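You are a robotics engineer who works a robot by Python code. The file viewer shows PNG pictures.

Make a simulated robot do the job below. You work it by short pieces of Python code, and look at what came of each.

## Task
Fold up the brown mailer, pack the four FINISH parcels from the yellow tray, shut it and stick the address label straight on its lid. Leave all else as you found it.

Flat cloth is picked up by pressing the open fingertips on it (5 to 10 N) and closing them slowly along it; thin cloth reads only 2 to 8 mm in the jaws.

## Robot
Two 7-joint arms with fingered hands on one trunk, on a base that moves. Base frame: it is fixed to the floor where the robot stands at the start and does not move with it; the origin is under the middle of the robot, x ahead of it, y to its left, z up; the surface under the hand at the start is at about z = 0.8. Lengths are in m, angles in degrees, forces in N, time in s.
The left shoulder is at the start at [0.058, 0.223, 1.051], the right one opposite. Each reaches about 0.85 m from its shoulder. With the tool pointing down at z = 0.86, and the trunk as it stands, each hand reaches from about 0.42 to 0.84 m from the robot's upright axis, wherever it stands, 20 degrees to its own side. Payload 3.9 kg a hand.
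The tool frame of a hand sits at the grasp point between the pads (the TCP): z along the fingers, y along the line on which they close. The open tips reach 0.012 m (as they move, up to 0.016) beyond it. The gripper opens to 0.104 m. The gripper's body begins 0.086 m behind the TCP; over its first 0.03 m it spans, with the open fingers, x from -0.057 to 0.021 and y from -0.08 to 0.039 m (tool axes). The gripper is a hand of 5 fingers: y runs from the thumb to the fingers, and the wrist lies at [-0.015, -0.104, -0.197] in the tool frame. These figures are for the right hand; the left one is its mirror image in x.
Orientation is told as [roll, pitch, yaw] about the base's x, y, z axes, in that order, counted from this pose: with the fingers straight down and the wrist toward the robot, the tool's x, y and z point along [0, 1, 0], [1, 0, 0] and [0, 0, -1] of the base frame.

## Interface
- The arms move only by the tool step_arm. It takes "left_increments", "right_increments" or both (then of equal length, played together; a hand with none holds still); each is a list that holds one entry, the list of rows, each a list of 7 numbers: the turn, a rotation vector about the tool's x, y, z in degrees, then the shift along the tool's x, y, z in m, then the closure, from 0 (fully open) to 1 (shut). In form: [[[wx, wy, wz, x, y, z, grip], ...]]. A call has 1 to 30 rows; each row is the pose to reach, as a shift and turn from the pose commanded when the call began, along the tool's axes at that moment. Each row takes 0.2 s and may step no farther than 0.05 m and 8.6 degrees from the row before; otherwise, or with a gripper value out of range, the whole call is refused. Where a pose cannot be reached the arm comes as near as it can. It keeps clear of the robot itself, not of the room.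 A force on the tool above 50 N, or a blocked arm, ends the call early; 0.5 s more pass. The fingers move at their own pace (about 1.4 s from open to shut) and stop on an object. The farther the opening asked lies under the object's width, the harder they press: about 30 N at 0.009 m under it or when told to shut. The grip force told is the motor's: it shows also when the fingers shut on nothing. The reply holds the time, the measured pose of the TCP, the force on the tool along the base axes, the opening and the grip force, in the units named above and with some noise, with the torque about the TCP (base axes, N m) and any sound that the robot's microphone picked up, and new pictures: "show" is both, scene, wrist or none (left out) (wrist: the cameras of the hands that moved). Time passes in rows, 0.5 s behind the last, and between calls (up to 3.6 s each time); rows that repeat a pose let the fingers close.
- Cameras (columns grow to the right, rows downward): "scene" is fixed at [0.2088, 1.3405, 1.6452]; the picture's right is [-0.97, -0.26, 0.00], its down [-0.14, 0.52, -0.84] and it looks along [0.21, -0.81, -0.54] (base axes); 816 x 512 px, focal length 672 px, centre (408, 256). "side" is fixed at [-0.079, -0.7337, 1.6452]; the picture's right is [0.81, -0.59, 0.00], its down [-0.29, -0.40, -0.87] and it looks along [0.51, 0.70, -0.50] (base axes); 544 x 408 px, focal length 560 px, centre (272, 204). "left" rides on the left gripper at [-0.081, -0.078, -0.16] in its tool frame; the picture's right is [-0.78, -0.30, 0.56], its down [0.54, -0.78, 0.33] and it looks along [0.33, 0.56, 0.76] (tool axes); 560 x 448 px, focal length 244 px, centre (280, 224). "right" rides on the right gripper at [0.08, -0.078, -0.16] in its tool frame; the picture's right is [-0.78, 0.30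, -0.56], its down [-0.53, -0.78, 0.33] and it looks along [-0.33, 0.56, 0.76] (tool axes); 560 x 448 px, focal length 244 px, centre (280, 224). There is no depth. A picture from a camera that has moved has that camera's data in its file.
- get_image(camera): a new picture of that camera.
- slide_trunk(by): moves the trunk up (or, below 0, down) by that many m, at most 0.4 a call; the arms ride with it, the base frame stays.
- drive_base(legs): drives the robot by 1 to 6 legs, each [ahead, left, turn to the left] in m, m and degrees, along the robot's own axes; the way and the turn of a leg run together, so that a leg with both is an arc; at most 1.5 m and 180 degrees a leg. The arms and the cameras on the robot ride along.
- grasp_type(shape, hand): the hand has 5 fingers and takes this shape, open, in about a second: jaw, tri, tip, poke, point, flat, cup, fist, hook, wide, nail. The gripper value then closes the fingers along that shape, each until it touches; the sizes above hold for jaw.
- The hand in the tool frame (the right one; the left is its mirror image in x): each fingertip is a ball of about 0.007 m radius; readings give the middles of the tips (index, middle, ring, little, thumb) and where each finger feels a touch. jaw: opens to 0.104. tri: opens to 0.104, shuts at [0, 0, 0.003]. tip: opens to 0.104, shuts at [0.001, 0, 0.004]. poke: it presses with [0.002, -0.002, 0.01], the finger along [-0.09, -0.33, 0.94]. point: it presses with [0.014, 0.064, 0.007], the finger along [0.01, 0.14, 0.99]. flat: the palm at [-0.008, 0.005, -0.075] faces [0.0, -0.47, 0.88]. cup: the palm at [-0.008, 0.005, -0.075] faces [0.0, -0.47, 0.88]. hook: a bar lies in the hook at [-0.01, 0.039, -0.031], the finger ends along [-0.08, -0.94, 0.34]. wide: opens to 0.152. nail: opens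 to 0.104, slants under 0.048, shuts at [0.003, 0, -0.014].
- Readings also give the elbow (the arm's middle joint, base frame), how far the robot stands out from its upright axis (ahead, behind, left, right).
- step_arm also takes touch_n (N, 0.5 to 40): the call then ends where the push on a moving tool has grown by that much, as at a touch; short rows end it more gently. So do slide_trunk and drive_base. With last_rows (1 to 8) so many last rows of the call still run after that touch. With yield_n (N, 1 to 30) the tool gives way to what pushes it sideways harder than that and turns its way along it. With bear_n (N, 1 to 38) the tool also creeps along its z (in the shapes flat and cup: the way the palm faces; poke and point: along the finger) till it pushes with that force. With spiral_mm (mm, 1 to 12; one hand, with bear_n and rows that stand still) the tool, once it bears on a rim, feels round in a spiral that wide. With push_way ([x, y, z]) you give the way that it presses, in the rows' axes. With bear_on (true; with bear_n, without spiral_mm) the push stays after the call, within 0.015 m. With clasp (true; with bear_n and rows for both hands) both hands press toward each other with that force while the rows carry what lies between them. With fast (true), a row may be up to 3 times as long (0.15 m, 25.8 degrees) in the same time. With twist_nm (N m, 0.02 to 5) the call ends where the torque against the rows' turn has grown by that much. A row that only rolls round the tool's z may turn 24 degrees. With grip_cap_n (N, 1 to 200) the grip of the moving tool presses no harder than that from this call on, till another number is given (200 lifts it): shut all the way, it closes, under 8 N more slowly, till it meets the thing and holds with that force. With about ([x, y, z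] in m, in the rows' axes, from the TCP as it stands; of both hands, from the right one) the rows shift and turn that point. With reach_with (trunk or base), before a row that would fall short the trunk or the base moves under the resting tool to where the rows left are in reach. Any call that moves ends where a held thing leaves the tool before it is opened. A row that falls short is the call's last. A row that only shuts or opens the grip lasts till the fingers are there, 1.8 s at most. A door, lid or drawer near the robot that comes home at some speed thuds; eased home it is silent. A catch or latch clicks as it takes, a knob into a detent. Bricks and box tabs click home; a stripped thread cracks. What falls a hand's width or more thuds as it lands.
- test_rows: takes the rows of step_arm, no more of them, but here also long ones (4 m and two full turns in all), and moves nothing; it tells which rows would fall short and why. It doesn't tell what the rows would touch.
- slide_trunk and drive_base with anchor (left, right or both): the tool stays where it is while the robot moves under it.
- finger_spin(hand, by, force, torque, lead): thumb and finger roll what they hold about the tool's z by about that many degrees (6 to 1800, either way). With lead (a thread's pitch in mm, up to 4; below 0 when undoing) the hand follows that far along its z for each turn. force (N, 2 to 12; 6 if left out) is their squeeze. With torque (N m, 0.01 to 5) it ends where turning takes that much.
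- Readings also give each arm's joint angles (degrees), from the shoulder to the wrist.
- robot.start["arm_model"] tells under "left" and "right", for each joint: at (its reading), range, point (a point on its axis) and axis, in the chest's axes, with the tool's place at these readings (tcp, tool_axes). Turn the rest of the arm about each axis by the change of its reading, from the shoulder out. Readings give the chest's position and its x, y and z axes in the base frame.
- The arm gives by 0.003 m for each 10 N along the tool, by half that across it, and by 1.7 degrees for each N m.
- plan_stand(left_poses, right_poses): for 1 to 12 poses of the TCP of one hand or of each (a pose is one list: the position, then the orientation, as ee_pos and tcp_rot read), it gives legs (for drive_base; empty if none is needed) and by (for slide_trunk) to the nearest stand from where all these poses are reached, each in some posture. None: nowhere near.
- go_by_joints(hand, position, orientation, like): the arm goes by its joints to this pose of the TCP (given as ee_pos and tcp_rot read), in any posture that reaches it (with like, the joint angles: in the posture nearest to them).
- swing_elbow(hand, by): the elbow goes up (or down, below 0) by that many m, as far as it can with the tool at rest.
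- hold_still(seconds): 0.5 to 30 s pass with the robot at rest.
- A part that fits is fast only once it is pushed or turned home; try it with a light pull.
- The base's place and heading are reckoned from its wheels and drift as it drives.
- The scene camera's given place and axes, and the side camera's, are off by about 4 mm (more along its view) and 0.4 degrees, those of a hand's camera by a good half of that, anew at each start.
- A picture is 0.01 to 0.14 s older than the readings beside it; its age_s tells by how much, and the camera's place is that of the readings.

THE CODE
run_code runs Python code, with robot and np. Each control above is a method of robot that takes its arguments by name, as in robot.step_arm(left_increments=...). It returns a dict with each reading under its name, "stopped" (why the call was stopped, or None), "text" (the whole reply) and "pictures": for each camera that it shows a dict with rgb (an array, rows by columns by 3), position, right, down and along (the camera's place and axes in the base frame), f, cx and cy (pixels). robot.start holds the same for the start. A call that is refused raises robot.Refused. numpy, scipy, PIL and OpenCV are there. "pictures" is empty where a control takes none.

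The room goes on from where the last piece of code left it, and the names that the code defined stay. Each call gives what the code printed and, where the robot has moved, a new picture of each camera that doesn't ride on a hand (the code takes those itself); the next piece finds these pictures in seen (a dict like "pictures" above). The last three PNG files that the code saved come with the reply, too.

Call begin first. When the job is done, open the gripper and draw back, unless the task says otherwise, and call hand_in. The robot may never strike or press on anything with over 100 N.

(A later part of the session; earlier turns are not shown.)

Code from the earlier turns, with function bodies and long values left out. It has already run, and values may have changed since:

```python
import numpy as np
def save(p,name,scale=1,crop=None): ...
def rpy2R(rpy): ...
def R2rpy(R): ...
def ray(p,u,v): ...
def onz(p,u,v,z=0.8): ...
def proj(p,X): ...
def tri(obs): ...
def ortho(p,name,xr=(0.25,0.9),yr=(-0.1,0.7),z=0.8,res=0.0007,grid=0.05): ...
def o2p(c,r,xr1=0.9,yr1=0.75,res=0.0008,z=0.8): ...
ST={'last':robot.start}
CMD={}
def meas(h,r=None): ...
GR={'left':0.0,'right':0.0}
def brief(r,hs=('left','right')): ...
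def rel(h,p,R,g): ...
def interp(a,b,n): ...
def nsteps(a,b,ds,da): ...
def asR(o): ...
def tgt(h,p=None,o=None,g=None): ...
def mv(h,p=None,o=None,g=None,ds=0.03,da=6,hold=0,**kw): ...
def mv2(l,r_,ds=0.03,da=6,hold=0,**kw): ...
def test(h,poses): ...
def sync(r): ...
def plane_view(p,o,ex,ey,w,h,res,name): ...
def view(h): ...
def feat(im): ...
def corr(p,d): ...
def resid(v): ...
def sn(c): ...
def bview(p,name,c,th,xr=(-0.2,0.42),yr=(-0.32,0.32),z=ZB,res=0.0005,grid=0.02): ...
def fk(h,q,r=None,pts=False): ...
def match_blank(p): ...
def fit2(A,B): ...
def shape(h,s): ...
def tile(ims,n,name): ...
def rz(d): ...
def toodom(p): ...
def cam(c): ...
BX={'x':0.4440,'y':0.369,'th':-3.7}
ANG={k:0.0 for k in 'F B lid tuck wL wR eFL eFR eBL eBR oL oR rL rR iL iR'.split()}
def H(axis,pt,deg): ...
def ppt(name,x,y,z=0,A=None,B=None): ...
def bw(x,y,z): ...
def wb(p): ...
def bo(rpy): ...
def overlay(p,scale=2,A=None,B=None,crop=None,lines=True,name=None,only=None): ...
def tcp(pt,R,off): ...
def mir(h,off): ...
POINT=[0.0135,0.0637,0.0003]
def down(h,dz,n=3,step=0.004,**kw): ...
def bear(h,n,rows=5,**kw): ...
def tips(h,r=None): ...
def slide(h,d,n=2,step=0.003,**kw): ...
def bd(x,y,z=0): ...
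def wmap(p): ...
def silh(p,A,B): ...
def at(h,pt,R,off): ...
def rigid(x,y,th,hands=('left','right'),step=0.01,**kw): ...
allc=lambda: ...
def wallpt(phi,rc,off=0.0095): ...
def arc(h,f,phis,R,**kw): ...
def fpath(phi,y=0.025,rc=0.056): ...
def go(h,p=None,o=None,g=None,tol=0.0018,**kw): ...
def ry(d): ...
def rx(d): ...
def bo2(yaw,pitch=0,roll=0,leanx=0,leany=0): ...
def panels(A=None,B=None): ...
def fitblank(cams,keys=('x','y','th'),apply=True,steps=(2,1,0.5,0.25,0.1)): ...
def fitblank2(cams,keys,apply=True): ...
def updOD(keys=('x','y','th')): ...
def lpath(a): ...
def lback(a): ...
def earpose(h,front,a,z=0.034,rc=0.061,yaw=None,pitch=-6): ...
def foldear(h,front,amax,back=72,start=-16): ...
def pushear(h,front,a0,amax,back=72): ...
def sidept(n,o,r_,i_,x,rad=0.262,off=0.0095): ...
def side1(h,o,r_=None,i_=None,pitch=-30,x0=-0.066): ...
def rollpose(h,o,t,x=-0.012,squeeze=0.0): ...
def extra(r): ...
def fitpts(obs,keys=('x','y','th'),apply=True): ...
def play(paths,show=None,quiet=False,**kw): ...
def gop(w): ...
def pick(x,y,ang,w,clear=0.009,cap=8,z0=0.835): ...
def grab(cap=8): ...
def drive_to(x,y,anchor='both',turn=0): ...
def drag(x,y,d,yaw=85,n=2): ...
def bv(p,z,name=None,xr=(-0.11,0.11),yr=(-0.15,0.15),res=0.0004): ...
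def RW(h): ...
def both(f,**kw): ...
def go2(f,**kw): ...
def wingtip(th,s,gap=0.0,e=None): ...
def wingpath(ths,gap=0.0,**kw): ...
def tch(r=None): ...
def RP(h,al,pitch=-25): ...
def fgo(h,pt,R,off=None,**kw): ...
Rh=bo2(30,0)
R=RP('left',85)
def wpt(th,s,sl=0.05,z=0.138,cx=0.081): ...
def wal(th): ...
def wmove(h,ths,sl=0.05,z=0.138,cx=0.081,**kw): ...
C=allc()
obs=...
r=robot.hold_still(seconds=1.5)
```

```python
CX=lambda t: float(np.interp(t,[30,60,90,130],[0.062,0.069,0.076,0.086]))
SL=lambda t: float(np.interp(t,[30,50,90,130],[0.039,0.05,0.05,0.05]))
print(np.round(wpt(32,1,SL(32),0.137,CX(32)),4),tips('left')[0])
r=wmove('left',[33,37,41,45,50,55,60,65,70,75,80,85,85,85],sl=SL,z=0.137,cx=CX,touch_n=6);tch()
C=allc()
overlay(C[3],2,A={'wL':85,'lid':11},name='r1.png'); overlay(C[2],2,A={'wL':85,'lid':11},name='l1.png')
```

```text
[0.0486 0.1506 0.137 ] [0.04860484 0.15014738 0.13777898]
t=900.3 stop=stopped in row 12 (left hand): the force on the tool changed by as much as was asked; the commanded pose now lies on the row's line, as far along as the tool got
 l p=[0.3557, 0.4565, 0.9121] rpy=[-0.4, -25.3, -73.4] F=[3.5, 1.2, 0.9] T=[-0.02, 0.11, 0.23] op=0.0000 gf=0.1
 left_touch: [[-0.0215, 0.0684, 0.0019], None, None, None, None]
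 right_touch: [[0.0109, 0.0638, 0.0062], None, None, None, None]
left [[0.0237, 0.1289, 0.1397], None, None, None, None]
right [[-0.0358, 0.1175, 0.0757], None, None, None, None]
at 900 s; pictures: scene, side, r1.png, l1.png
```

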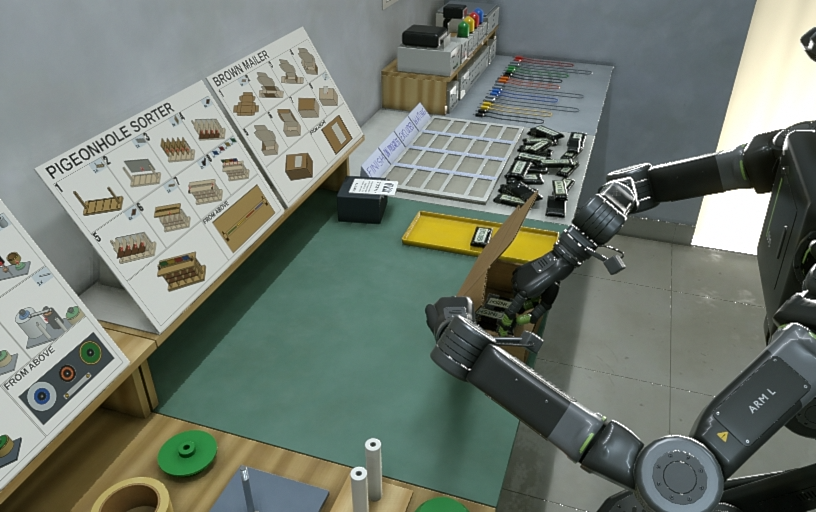

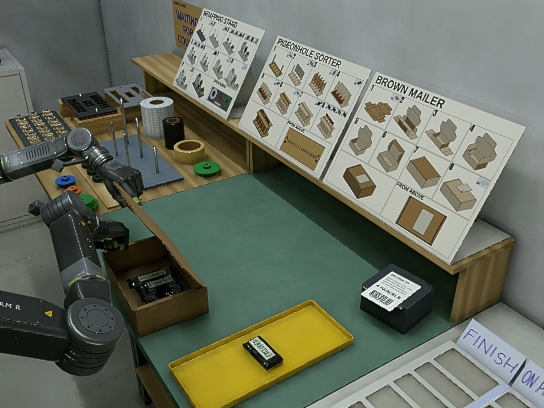

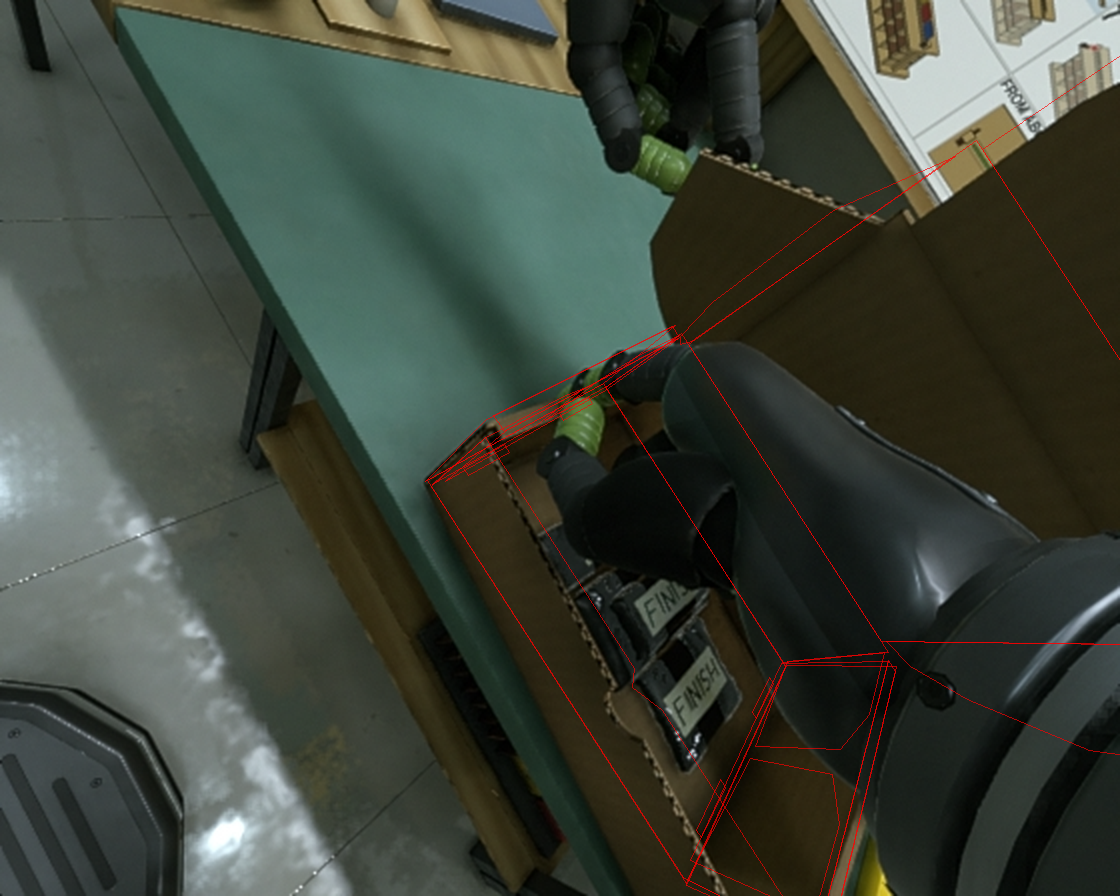

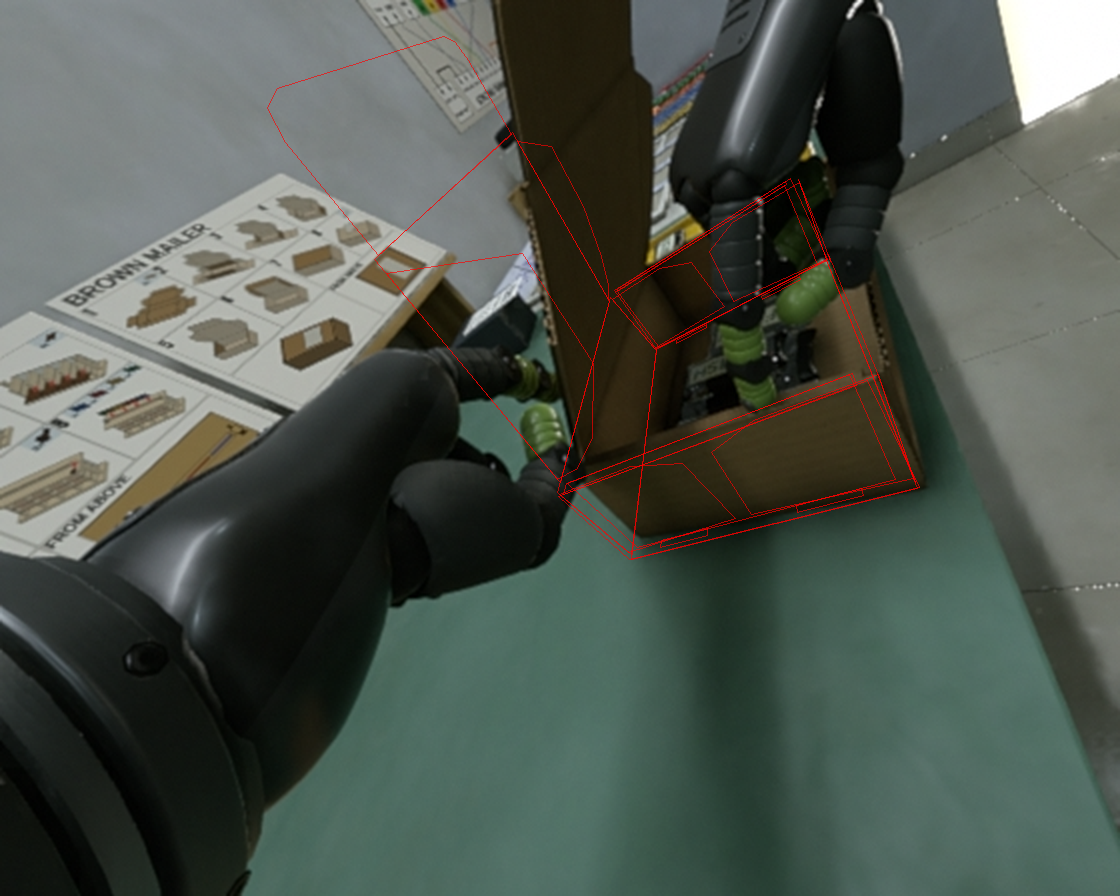

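```python
R=RP('left',80)
mv('left',at('left',(0.06,0.16,0.14),R,POINT),R,ds=0.005,quiet=True)
mv('left',at('left',(0.085,0.215,0.15),R,POINT),R,ds=0.008,hold=1)
CMD['right']=meas('right')
go('right',CMD['right'][0]+[0,0,0.03],quiet=True)
go('right',bw(-0.10,-0.05,0.17),bo2(35,0),quiet=True)
go('right',bw(-0.08,-0.22,0.17),bo2(50,0),quiet=True)
go('left',bw(-0.03,0.27,0.17),bo2(-70,-10),quiet=True)
go('left',bw(-0.07,0.22,0.17),bo2(-50,0),quiet=True)
C=allc()
BX.update(x=0.312,y=0.262,th=-8);ANG.update(lid=17,wL=15)
fitblank2([C[2],C[3]],['x','y','th','lid','wL'])
overlay(C[3],2,name='r1.png'); overlay(C[2],2,name='l1.png');overlay(C[0],3,name='s1.png',crop=(350,150,580,400))
```

```text
t=905.4 stop=None
 l p=[0.423, 0.5351, 0.9225] rpy=[0.5, -24.8, -82.0] F=[-0.2, 0.2, 0.1] T=[-0.01, 0.02, -0.02] op=0.0000 gf=0.1
 right_touch: [[0.0117, 0.0663, 0.0044], None, None, None, None]
fit {'x': 0.312, 'y': 0.257, 'th': -8.25, 'lid': 23.25, 'wL': 6.75}
fit2 {'x': 0.3121, 'y': 0.2564, 'th': -8.0483, 'lid': 22.7262, 'wL': 8.2912}
at 918 s; pictures: scene, side, r1.png, l1.png, s1.png
```

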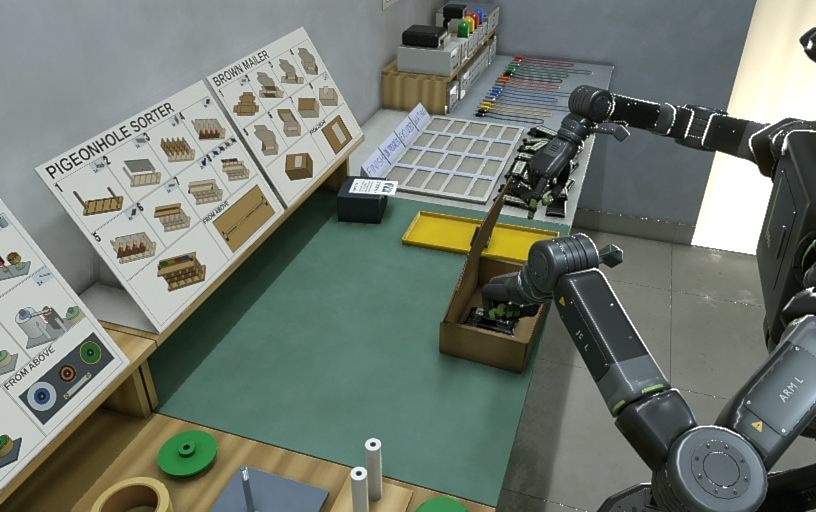

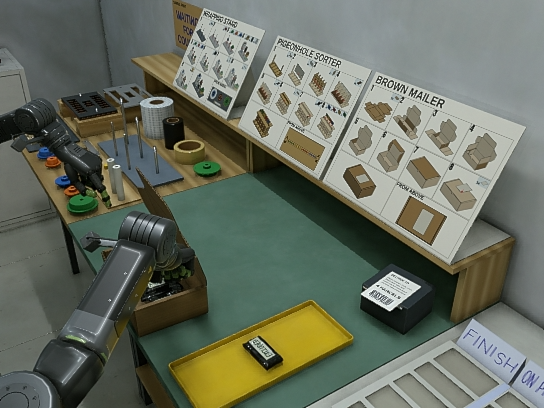

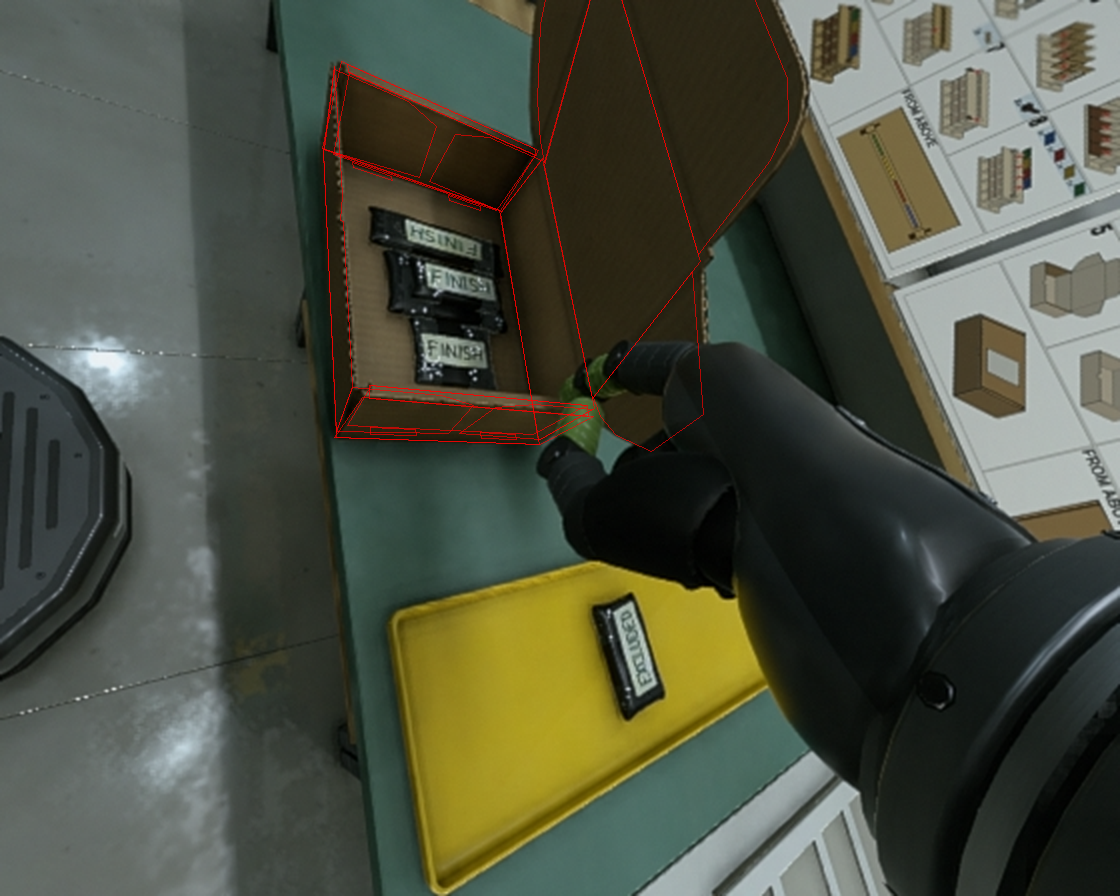

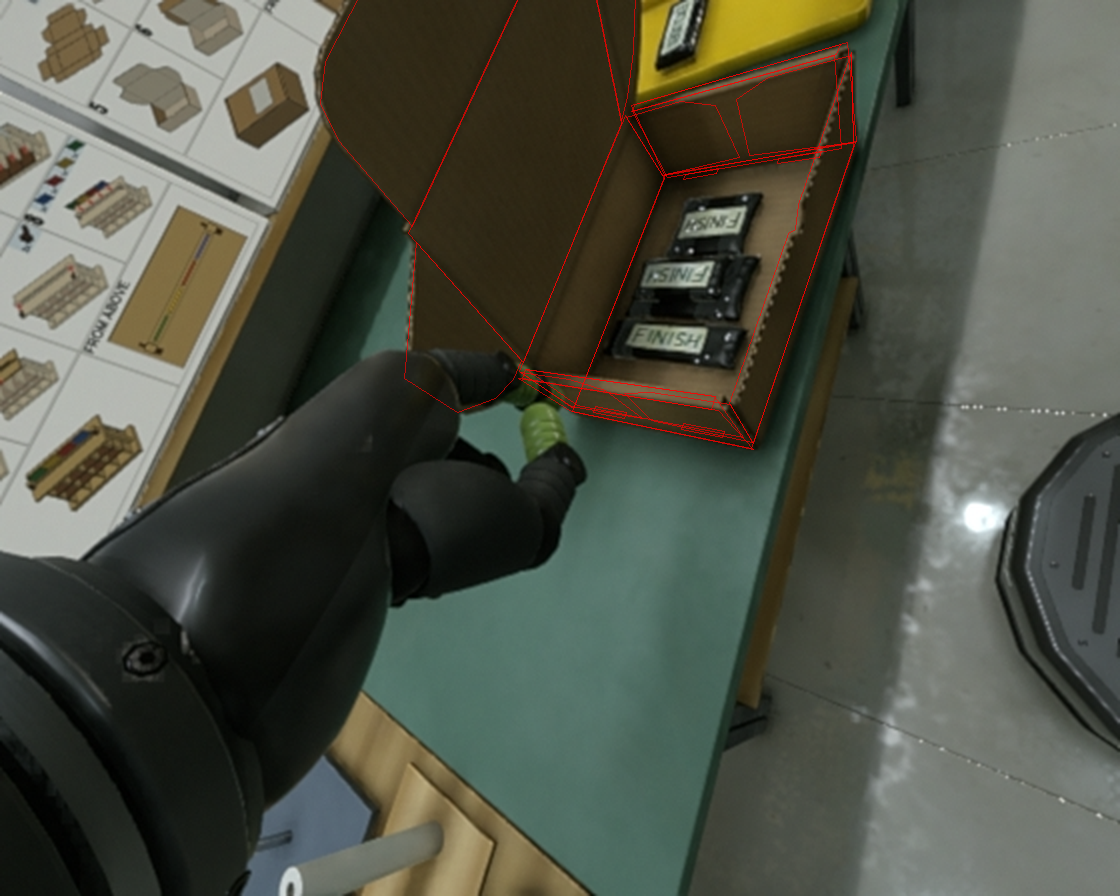

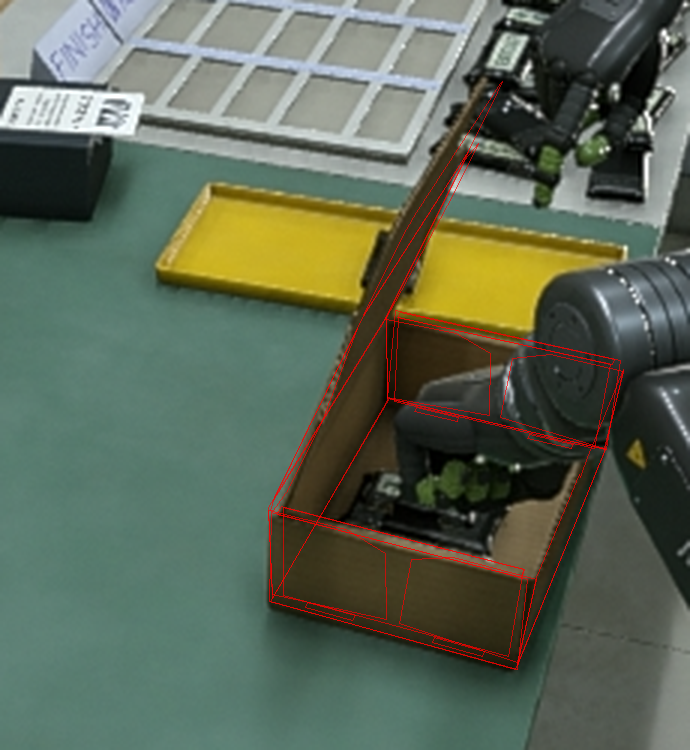

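```python
ANG.update(lid=21,wL=9)
RF=lambda h: bo2(-50*(1 if h=='left' else -1),-15)
for h,s in(('left',1),('right',-1)):
    print(test(h,[(at(h,(-0.11,0.09*s,0.11),RF(h),POINT),RF(h)),(at(h,(-0.108,0.09*s,0.05),RF(h),POINT),RF(h))]))
```

```text
every row is in reach
left fingertips at the last pose, as now bent (base frame): [[0.217, 0.364, 0.85], [0.194, 0.446, 0.887], [0.205, 0.458, 0.891], [0.214, 0.465, 0.895], [0.194, 0.394, 0.868]]
every row is in reach
right fingertips at the last pose, as now bent (base frame): [[0.19, 0.18, 0.851], [0.145, 0.107, 0.888], [0.153, 0.094, 0.893], [0.159, 0.084, 0.897], [0.159, 0.158, 0.869]]
at 918 s; pictures: scene, side
```

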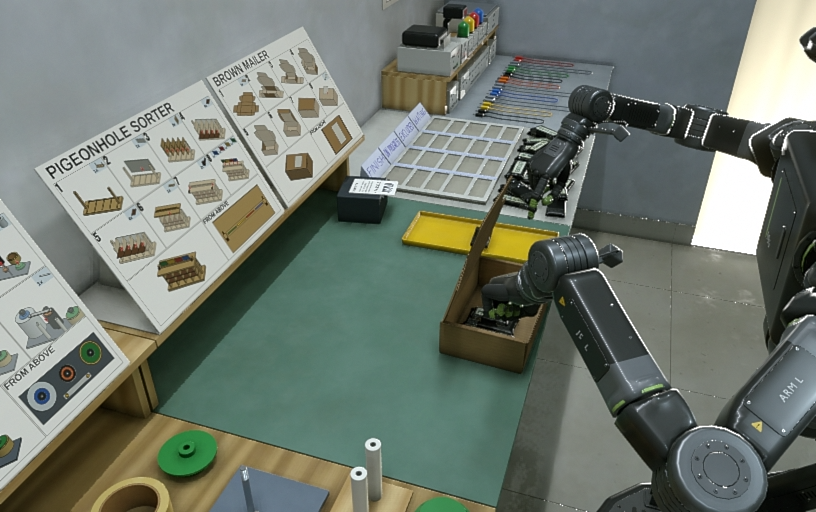

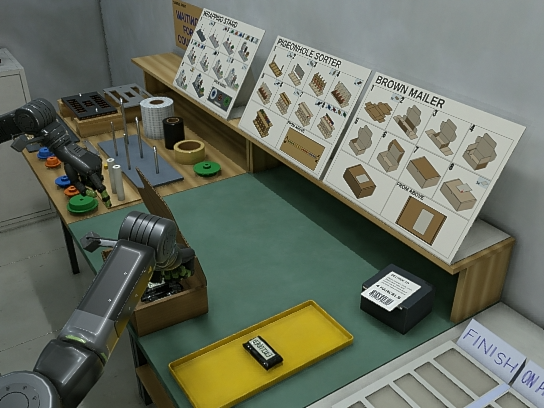

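```python
go2(lambda h,s:(at(h,(-0.11,0.10*s,0.12),RF(h),POINT),RF(h)))
go2(lambda h,s:(at(h,(-0.108,0.085*s,0.045),RF(h),POINT),RF(h)))
both(lambda h,s:(at(h,(-0.092,0.085*s,0.045),RF(h),POINT),RF(h)),ds=0.004,touch_n=4)
b0=dict(BX);P={'left':[],'right':[]}
for t in list(np.linspace(0,1,16))[1:]+[1]:
    BX.update(x=b0['x']+t*(0.38-b0['x']),y=b0['y']+t*(0.256-b0['y']),th=b0['th']+t*(-4.7-b0['th']))
    for h,s in(('left',1),('right',-1)): P[h].append((at(h,(-0.092,0.085*s,0.045),RF(h),POINT),RF(h),GR[h]))
r=play(P,touch_n=4);tch()
both(lambda h,s:(at(h,(-0.11,0.09*s,0.05),RF(h),POINT),RF(h)),ds=0.01,quiet=True)
both(lambda h,s:(at(h,(-0.11,0.12*s,0.13),RF(h),POINT),RF(h)),ds=0.02,quiet=True)
go2(lambda h,s:(bw(-0.08,0.22*s,0.17),bo2(-50*s,0)))
C=allc()
fitblank2([C[2],C[3]],['x','y','th','lid','wL'])
overlay(C[3],2,name='r1.png'); overlay(C[2],2,name='l1.png')
```

```text
t=920.9 stop=None
 l p=[0.1971, 0.4305, 0.9024] rpy=[0.0, -15.1, -58.2] F=[-0.5, -0.7, 0.0] T=[-0.02, 0.01, 0.0] op=0.0000 gf=0.0
 r p=[0.1549, 0.1219, 0.9016] rpy=[0.0, -14.8, 42.1] F=[-0.6, -0.8, 0.0] T=[0.01, 0.03, 0.02] op=0.0959 gf=0.0
t=923.0 stop=None
 l p=[0.1961, 0.4153, 0.8275] rpy=[0.1, -14.9, -57.9] F=[0.1, -1.2, -0.1] T=[0.01, 0.0, 0.0] op=0.0000 gf=0.1
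 r p=[0.1546, 0.1353, 0.8297] rpy=[-0.1, -14.8, 41.7] F=[0.2, -0.9, 1.1] T=[-0.03, 0.03, -0.01] op=0.0959 gf=0.1
t=924.3 stop=None
 l p=[0.2113, 0.4145, 0.8294] rpy=[0.1, -14.8, -57.9] F=[0.1, 0.0, 0.6] T=[0.0, 0.01, -0.05] op=0.0963 gf=0.0
 r p=[0.1711, 0.1352, 0.8316] rpy=[0.1, -14.9, 41.5] F=[0.6, 0.2, 0.0] T=[0.01, 0.01, 0.0] op=0.0959 gf=0.0
 left_touch: [[-0.0103, 0.0693, 0.0057], None, None, None, None]
t=928.5 stop=None
 l p=[0.2704, 0.4078, 0.8286] rpy=[0.5, -14.9, -54.5] F=[-0.6, -0.4, 0.6] T=[0.02, 0.01, 0.04] op=0.0000 gf=0.0
 r p=[0.2467, 0.1234, 0.8322] rpy=[0.0, -15.2, 45.0] F=[-1.1, 0.3, -0.2] T=[0.02, 0.0, 0.0] op=0.0959 gf=0.0
 right_touch: [[0.0103, 0.0683, 0.0047], None, None, None, None]
right [[-0.0864, -0.0852, 0.0456], None, None, None, None]
t=932.7 stop=None
 l p=[0.3179, 0.482, 0.9704] rpy=[-0.1, -0.1, -54.6] F=[-0.2, -0.2, 0.7] T=[0.03, -0.02, -0.02] op=0.0000 gf=0.0
 r p=[0.2839, 0.0442, 0.9684] rpy=[0.2, -0.1, 45.0] F=[-0.1, -1.1, 0.9] T=[0.01, 0.03, -0.02] op=0.0001 gf=0.2
fit {'x': 0.382, 'y': 0.246, 'th': -4.85, 'lid': 21.0, 'wL': 14.75}
fit2 {'x': 0.3819, 'y': 0.246, 'th': -4.8667, 'lid': 20.9495, 'wL': 14.8261}
at 933 s; pictures: scene, side, r1.png, l1.png
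```

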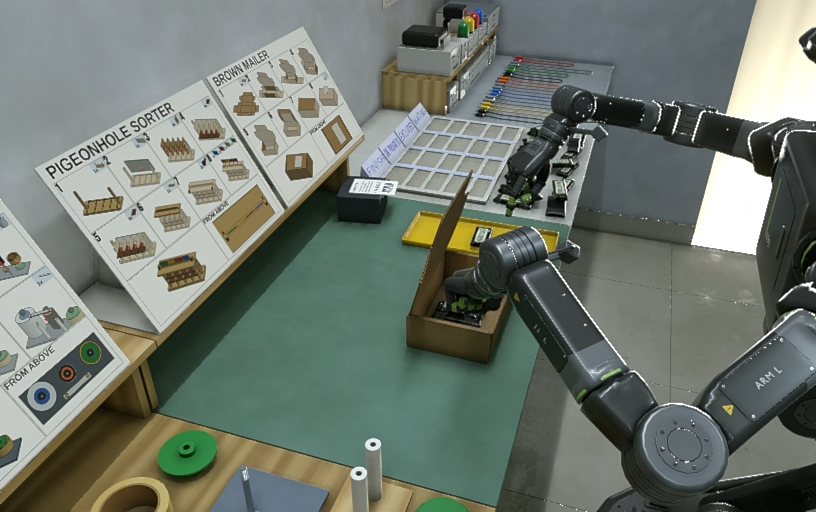

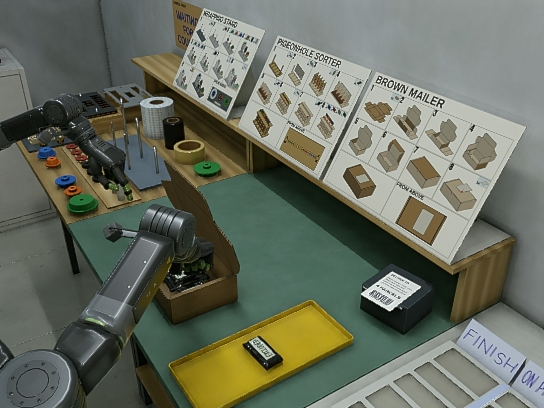

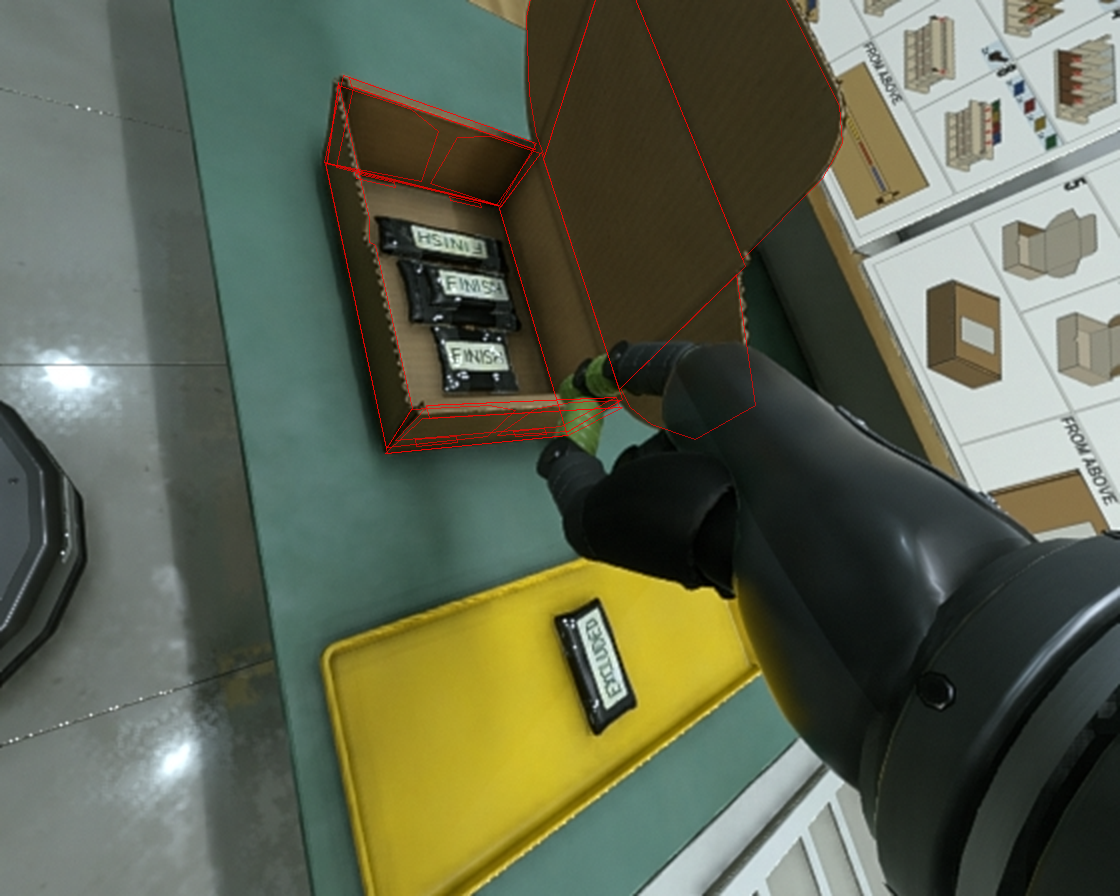

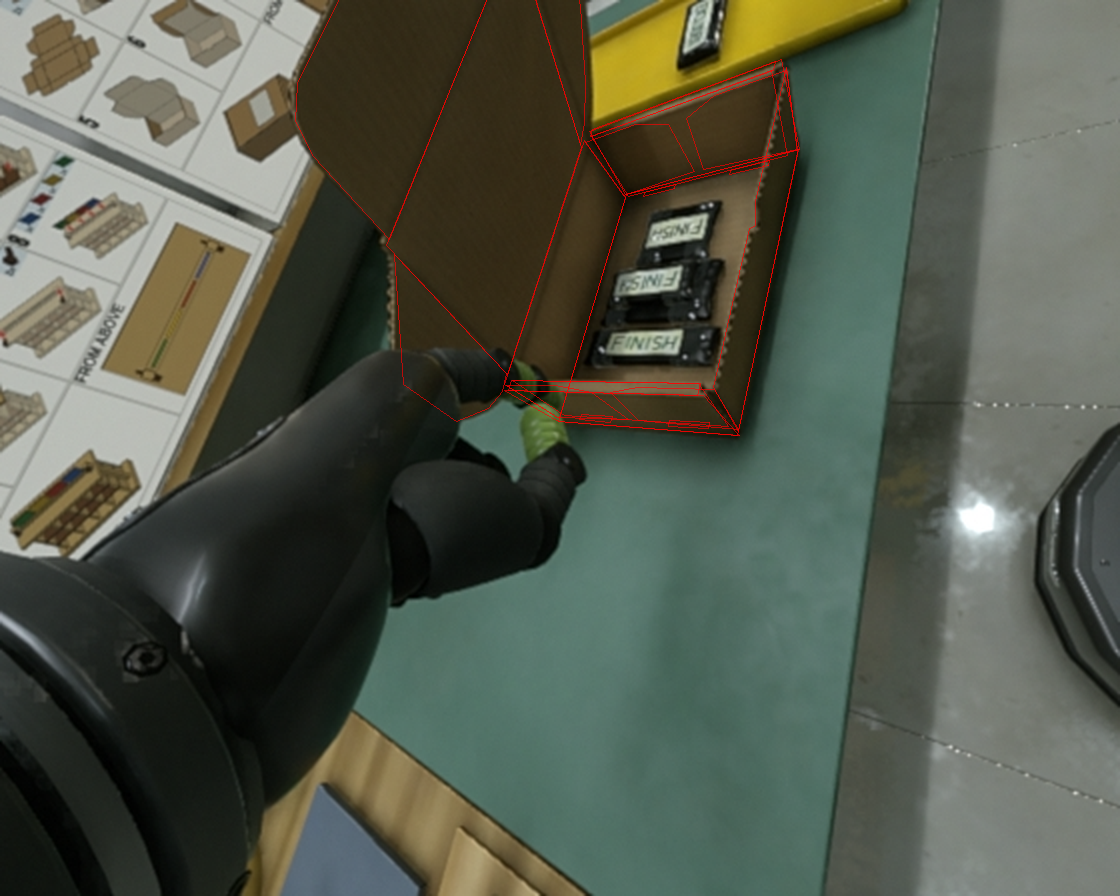

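```python
ANG['wL']=10
def hold_ridge(h,side,x=-0.04,yaw=40,n=14):
    s=1 if h=='left' else -1;y=0.1200*side-(0.001 if side<0 else 0);R=bo2(-yaw*s,0)
    fgo(h,(x,y,0.12),R,quiet=True);fgo(h,(x,y,0.094),R,quiet=True)
    r=down(h,0.016,n=3,step=0.002,quiet=True);tch()
    r=bear(h,n);tch();return r
def unhold(h,dz=0.04):
    CMD[h]=meas(h);go(h,CMD[h][0]+[0,0,dz],quiet=True)
def lidpt(a,xb,y,z): return ppt('lid',xb,y,z,A={'lid':a})
Rr=bo2(20,-45)
def lidpush(a,y=0.0,xb=0.292,R=None): 
    R=Rr if R is None else R
    return (tcp(lidpt(a,xb,y,0.0087),R,POINT),R,GR['right'])
fgo('right',(-0.02,-0.10,0.2),Rr,quiet=True)
go('right',*lidpush(31)[:2])
hold_ridge('left',1)
r=play({'right':[lidpush(a) for a in list(np.arange(29,-19,-2))+[-19,-19]]},touch_n=4);tch()
p=cam('scene');overlay(p,3,A={'lid':-19},name='s1.png',crop=(330,130,560,380))
r=play({'right':[lidpush(a) for a in list(np.arange(-17,17,4))+[17,17]]});tch()
C=allc()
fitblank([C[0],C[1],C[2]],['lid'])
overlay(C[2],2,name='l1.png');overlay(C[0],3,name='s2.png',crop=(330,130,560,380))
```

```text
t=938.5 stop=None
 r p=[0.3563, 0.2195, 0.9503] rpy=[0.1, -45.0, 15.0] F=[-0.2, 0.0, 0.0] T=[0.0, 0.0, 0.0] op=0.0001 gf=0.0
left [[-0.0403, 0.1195, 0.0763], None, None, None, None]
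t=945.0 stop=None
 l p=[0.3157, 0.4224, 0.8689] rpy=[-0.4, -0.1, -44.9] F=[-0.3, -0.4, 0.8] T=[-0.01, -0.01, -0.04] op=0.0001 gf=0.2
 left_touch: [[-0.0089, 0.0571, -0.0042], None, None, None, None]
left [[-0.0429, 0.1266, 0.0733], None, None, None, None]
t=950.5 stop=None
 r p=[0.4716, 0.2072, 0.9612] rpy=[0.0, -45.3, 15.1] F=[-1.4, 1.2, -0.5] T=[-0.05, -0.06, 0.08] op=0.0001 gf=0.0
 left_touch: [[-0.0085, 0.0545, -0.0166], None, None, None, [-0.02, 0.0307, -0.02]]
 right_touch: [[0.0108, 0.0694, 0.0054], None, None, None, None]
left [[-0.0447, 0.1294, 0.0716], None, None, None, [-0.0704, 0.1359, 0.0749]]
right [[0.1384, -0.0029, 0.2067], None, None, None, None]
t=953.6 stop=None
 r p=[0.3867, 0.2166, 0.9633] rpy=[0.1, -45.0, 14.9] F=[0.0, -0.9, 0.3] T=[-0.02, -0.03, 0.0] op=0.0960 gf=0.0
 left_touch: [[-0.0085, 0.0555, -0.0163], None, None, None, [-0.0195, 0.0316, -0.019]]
left [[-0.0438, 0.129, 0.0716], None, None, None, [-0.0692, 0.1359, 0.0743]]
fit {'lid': -6.5505}
at 954 s; pictures: scene, side, s1.png, l1.png, s2.png
```

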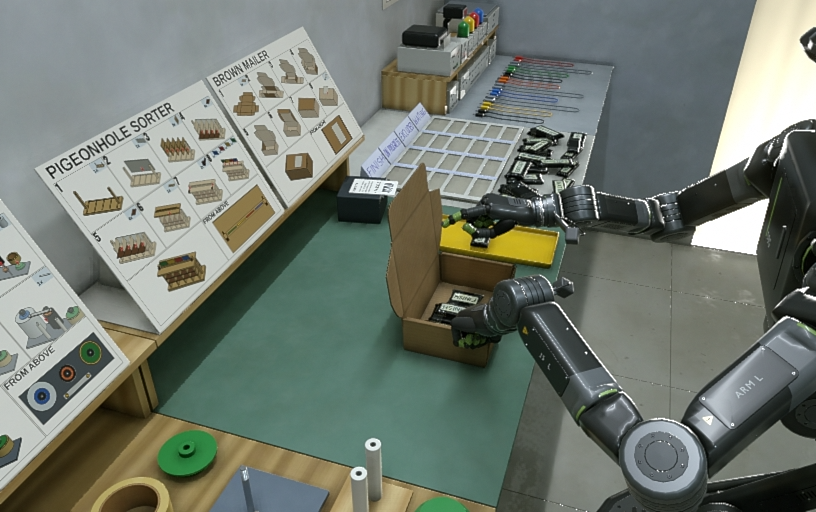

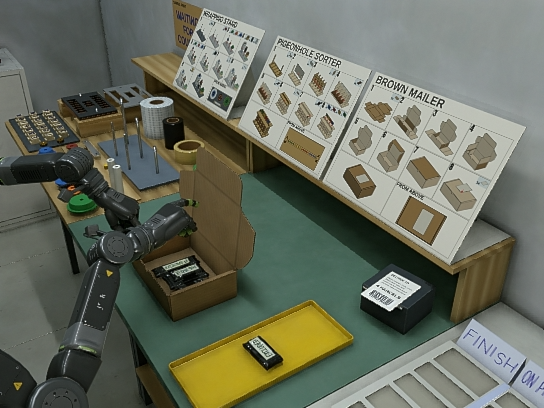

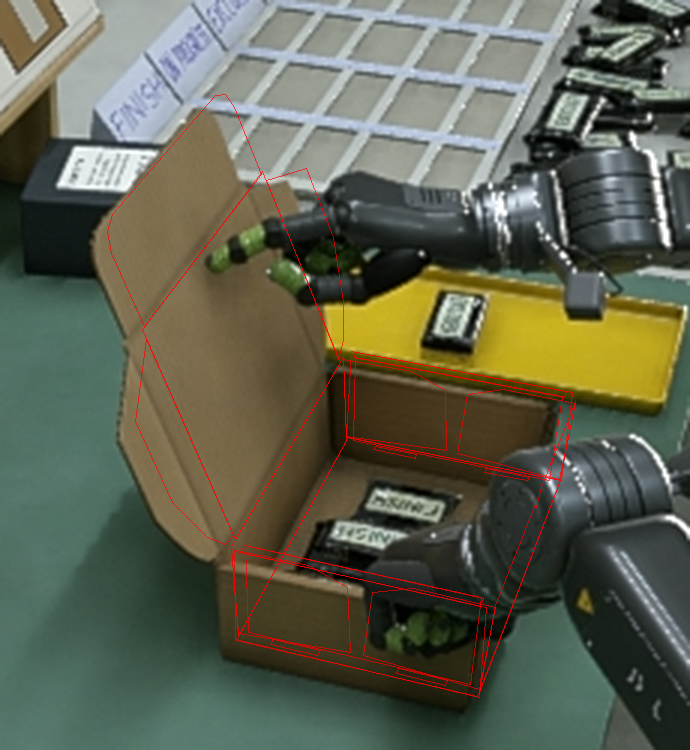

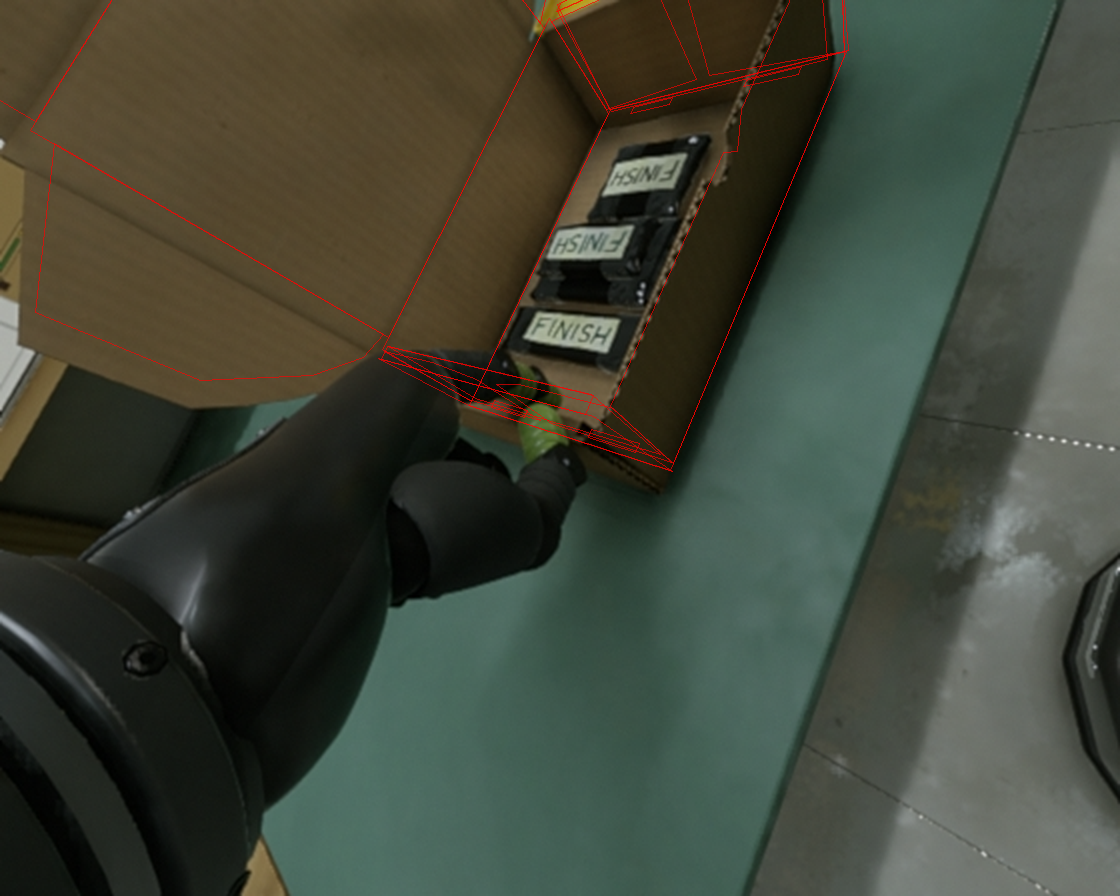

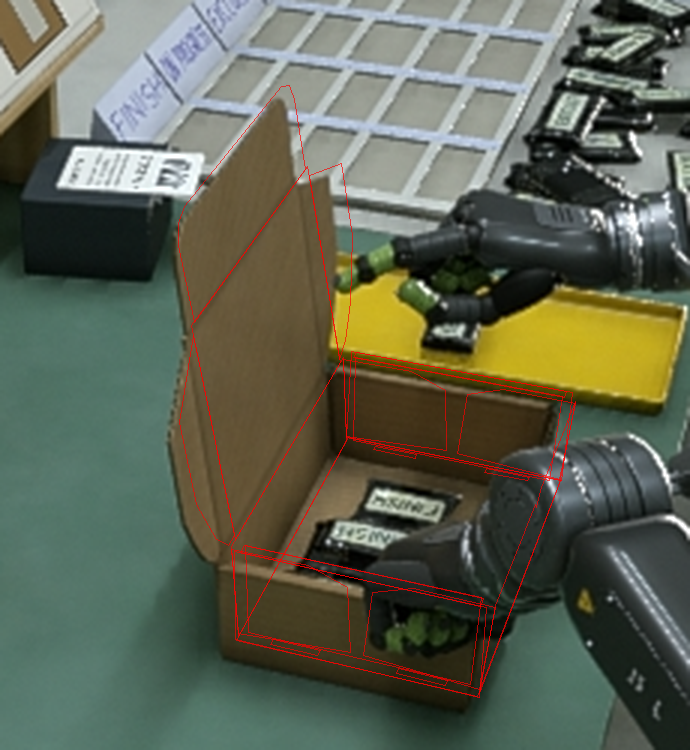

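```python
unhold('left',0.06)
go2(lambda h,s:(bw(-0.08,0.22*s,0.17),bo2(-50*s,0)))
C=allc()
BX['y']+=0.012;BX['x']+=0.006;ANG['lid']=-3
fitblank2([C[2],C[3]],['x','y','th','lid'])
overlay(C[3],2,name='r1.png'); overlay(C[2],2,name='l1.png')
a=bv(C[3],0.077);b=bv(C[2],0.077)
tile([a,b],2,'o.png')
```

```text
t=958.9 stop=None
 l p=[0.3207, 0.4729, 0.9693] rpy=[-0.1, 0.3, -54.7] F=[-0.5, -0.5, 0.7] T=[0.04, -0.02, -0.02] op=0.0957 gf=0.0
 r p=[0.2832, 0.0319, 0.9686] rpy=[0.1, -0.1, 44.9] F=[-1.0, -0.8, 0.2] T=[-0.03, 0.0, -0.01] op=0.0960 gf=0.1
fit {'x': 0.3869, 'y': 0.2593, 'th': -4.8667, 'lid': -2.0}
fit2 {'x': 0.387, 'y': 0.2592, 'th': -4.8419, 'lid': -1.8576}
at 959 s; pictures: scene, side, l1.png, tmp.png, o.png
```

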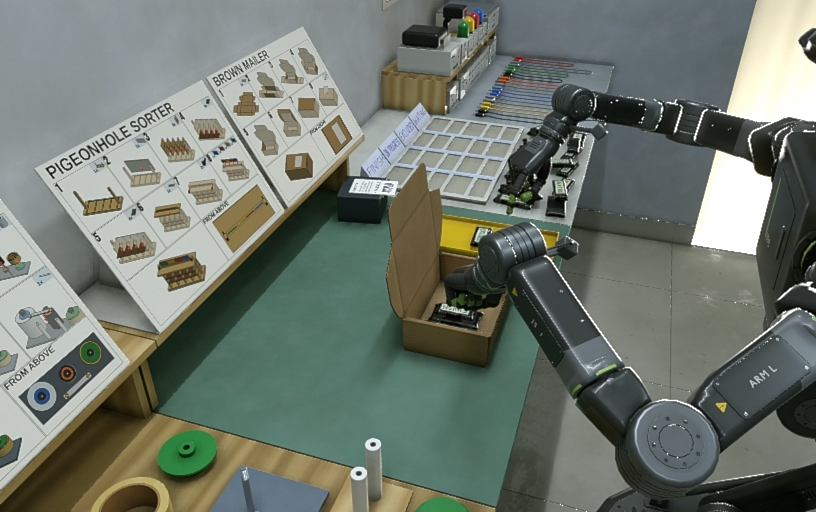

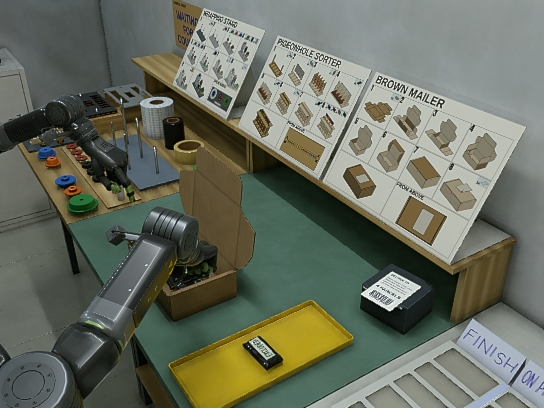

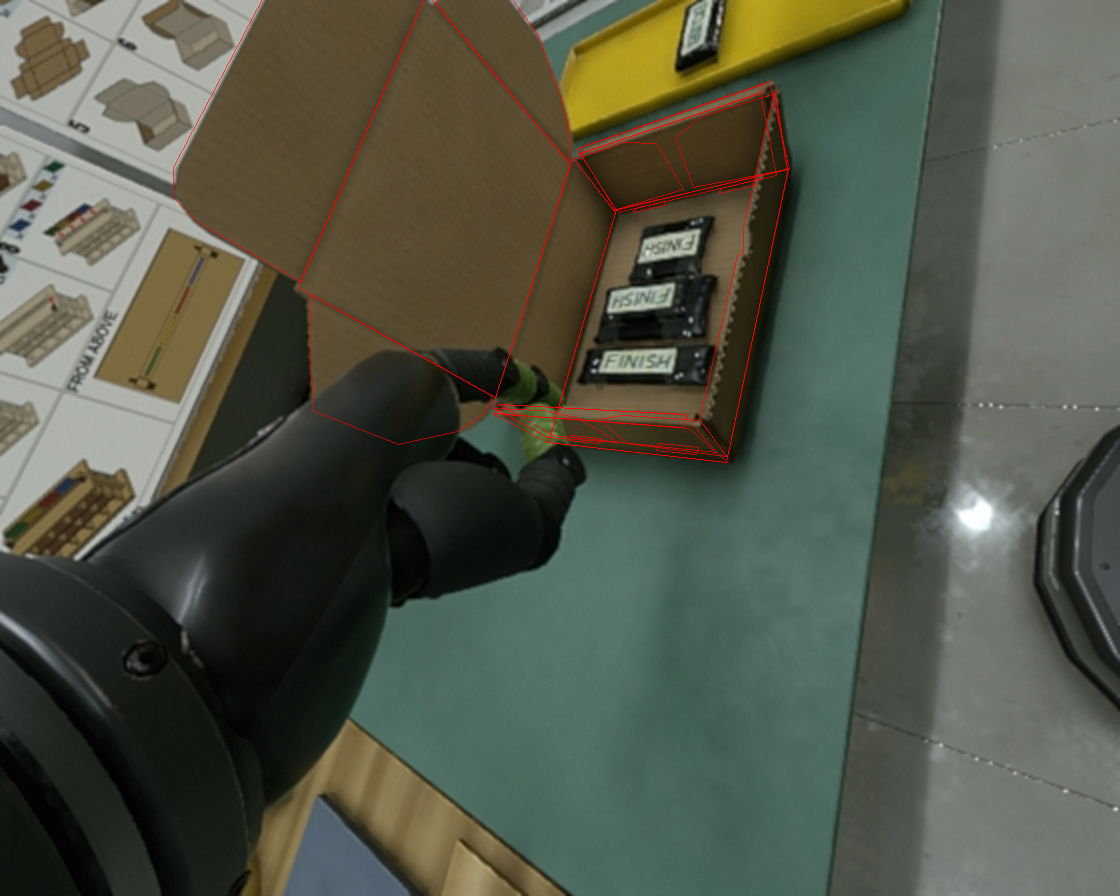

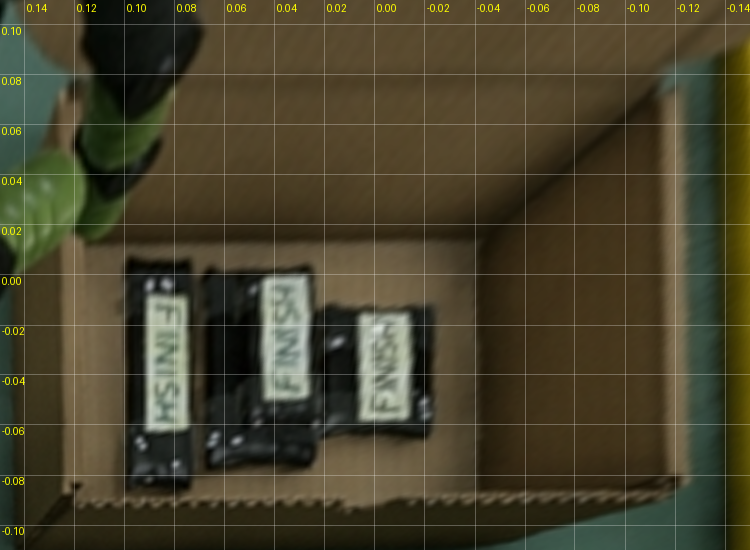

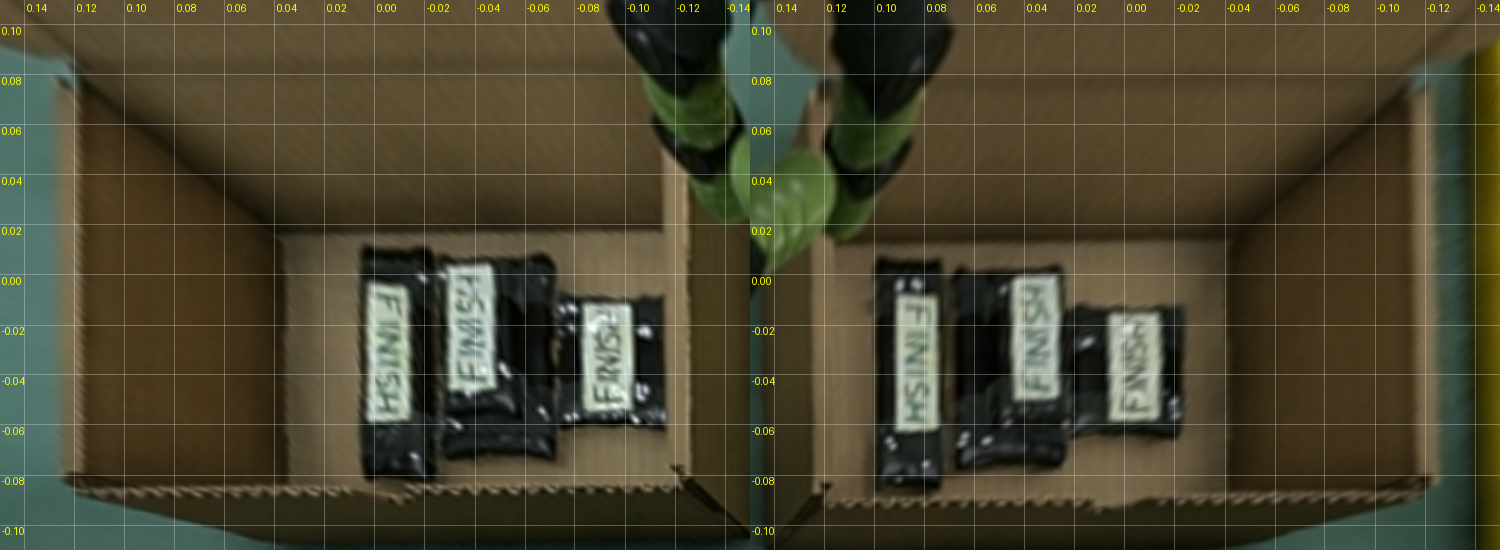

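```python
BX['x']=0.3863
def ori(z,y):
    z=np.array(z,float);z/=np.linalg.norm(z);y=np.array(y,float);y-=z*(y@z);y/=np.linalg.norm(y)
    return rz(BX['th'])@np.column_stack([np.cross(y,z),y,z])
def fori(d,y):
    """orientation whose index finger points along d"""
    return ori(d,y)@rx(8)
print(fori((0,-1,0),(1,0,0))@[0,0.14,0.99],bd(0,-1,0))
RS=fori((np.sin(np.radians(14)),-np.cos(np.radians(14)),0.03),(np.cos(np.radians(24)),0,np.sin(np.radians(24))))
A0=4.0
def sup(a=A0,xb=0.297,y=0.072,z=0.0087): return tcp(lidpt(a,xb,y,z),RS,mir('left',POINT))
print(test('left',[(sup(z=0.05,y=0.16),RS),(sup(z=0.02),RS),(sup(),RS)]))
RT=bo2(0,-22)
FT=np.array([-0.003,0.0585,0.0035])   # between index and middle tip, jaw open
def tkp(phi,a=A0,s=0.055,y=0.089,gap=0.0): return tcp(ppt('tuck',0.307+s,y,-0.0087-gap,A={'lid':a,'tuck':phi}),RT,FT)
print(test('right',[(tkp(0,-2,0.11,gap=0.015),RT),(tkp(0,-2,gap=0.012),RT),(tkp(45),RT),(tkp(110),RT)]))
```

```text
[-0.08354071 -0.99635383  0.        ] [-0.08440651 -0.9964314   0.        ]
every row is in reach
left fingertips at the last pose, as now bent (base frame): [[0.466, 0.325, 1.019], [0.411, 0.382, 0.971], [0.414, 0.388, 0.956], [0.419, 0.392, 0.945], [0.435, 0.351, 1.011]]
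every row is in reach
right fingertips at the last pose, as now bent (base frame): [[0.429, 0.362, 1.022], [0.341, 0.345, 1.049], [0.336, 0.331, 1.053], [0.333, 0.319, 1.057], [0.39, 0.369, 1.035]]
at 959 s; pictures: scene, side
```

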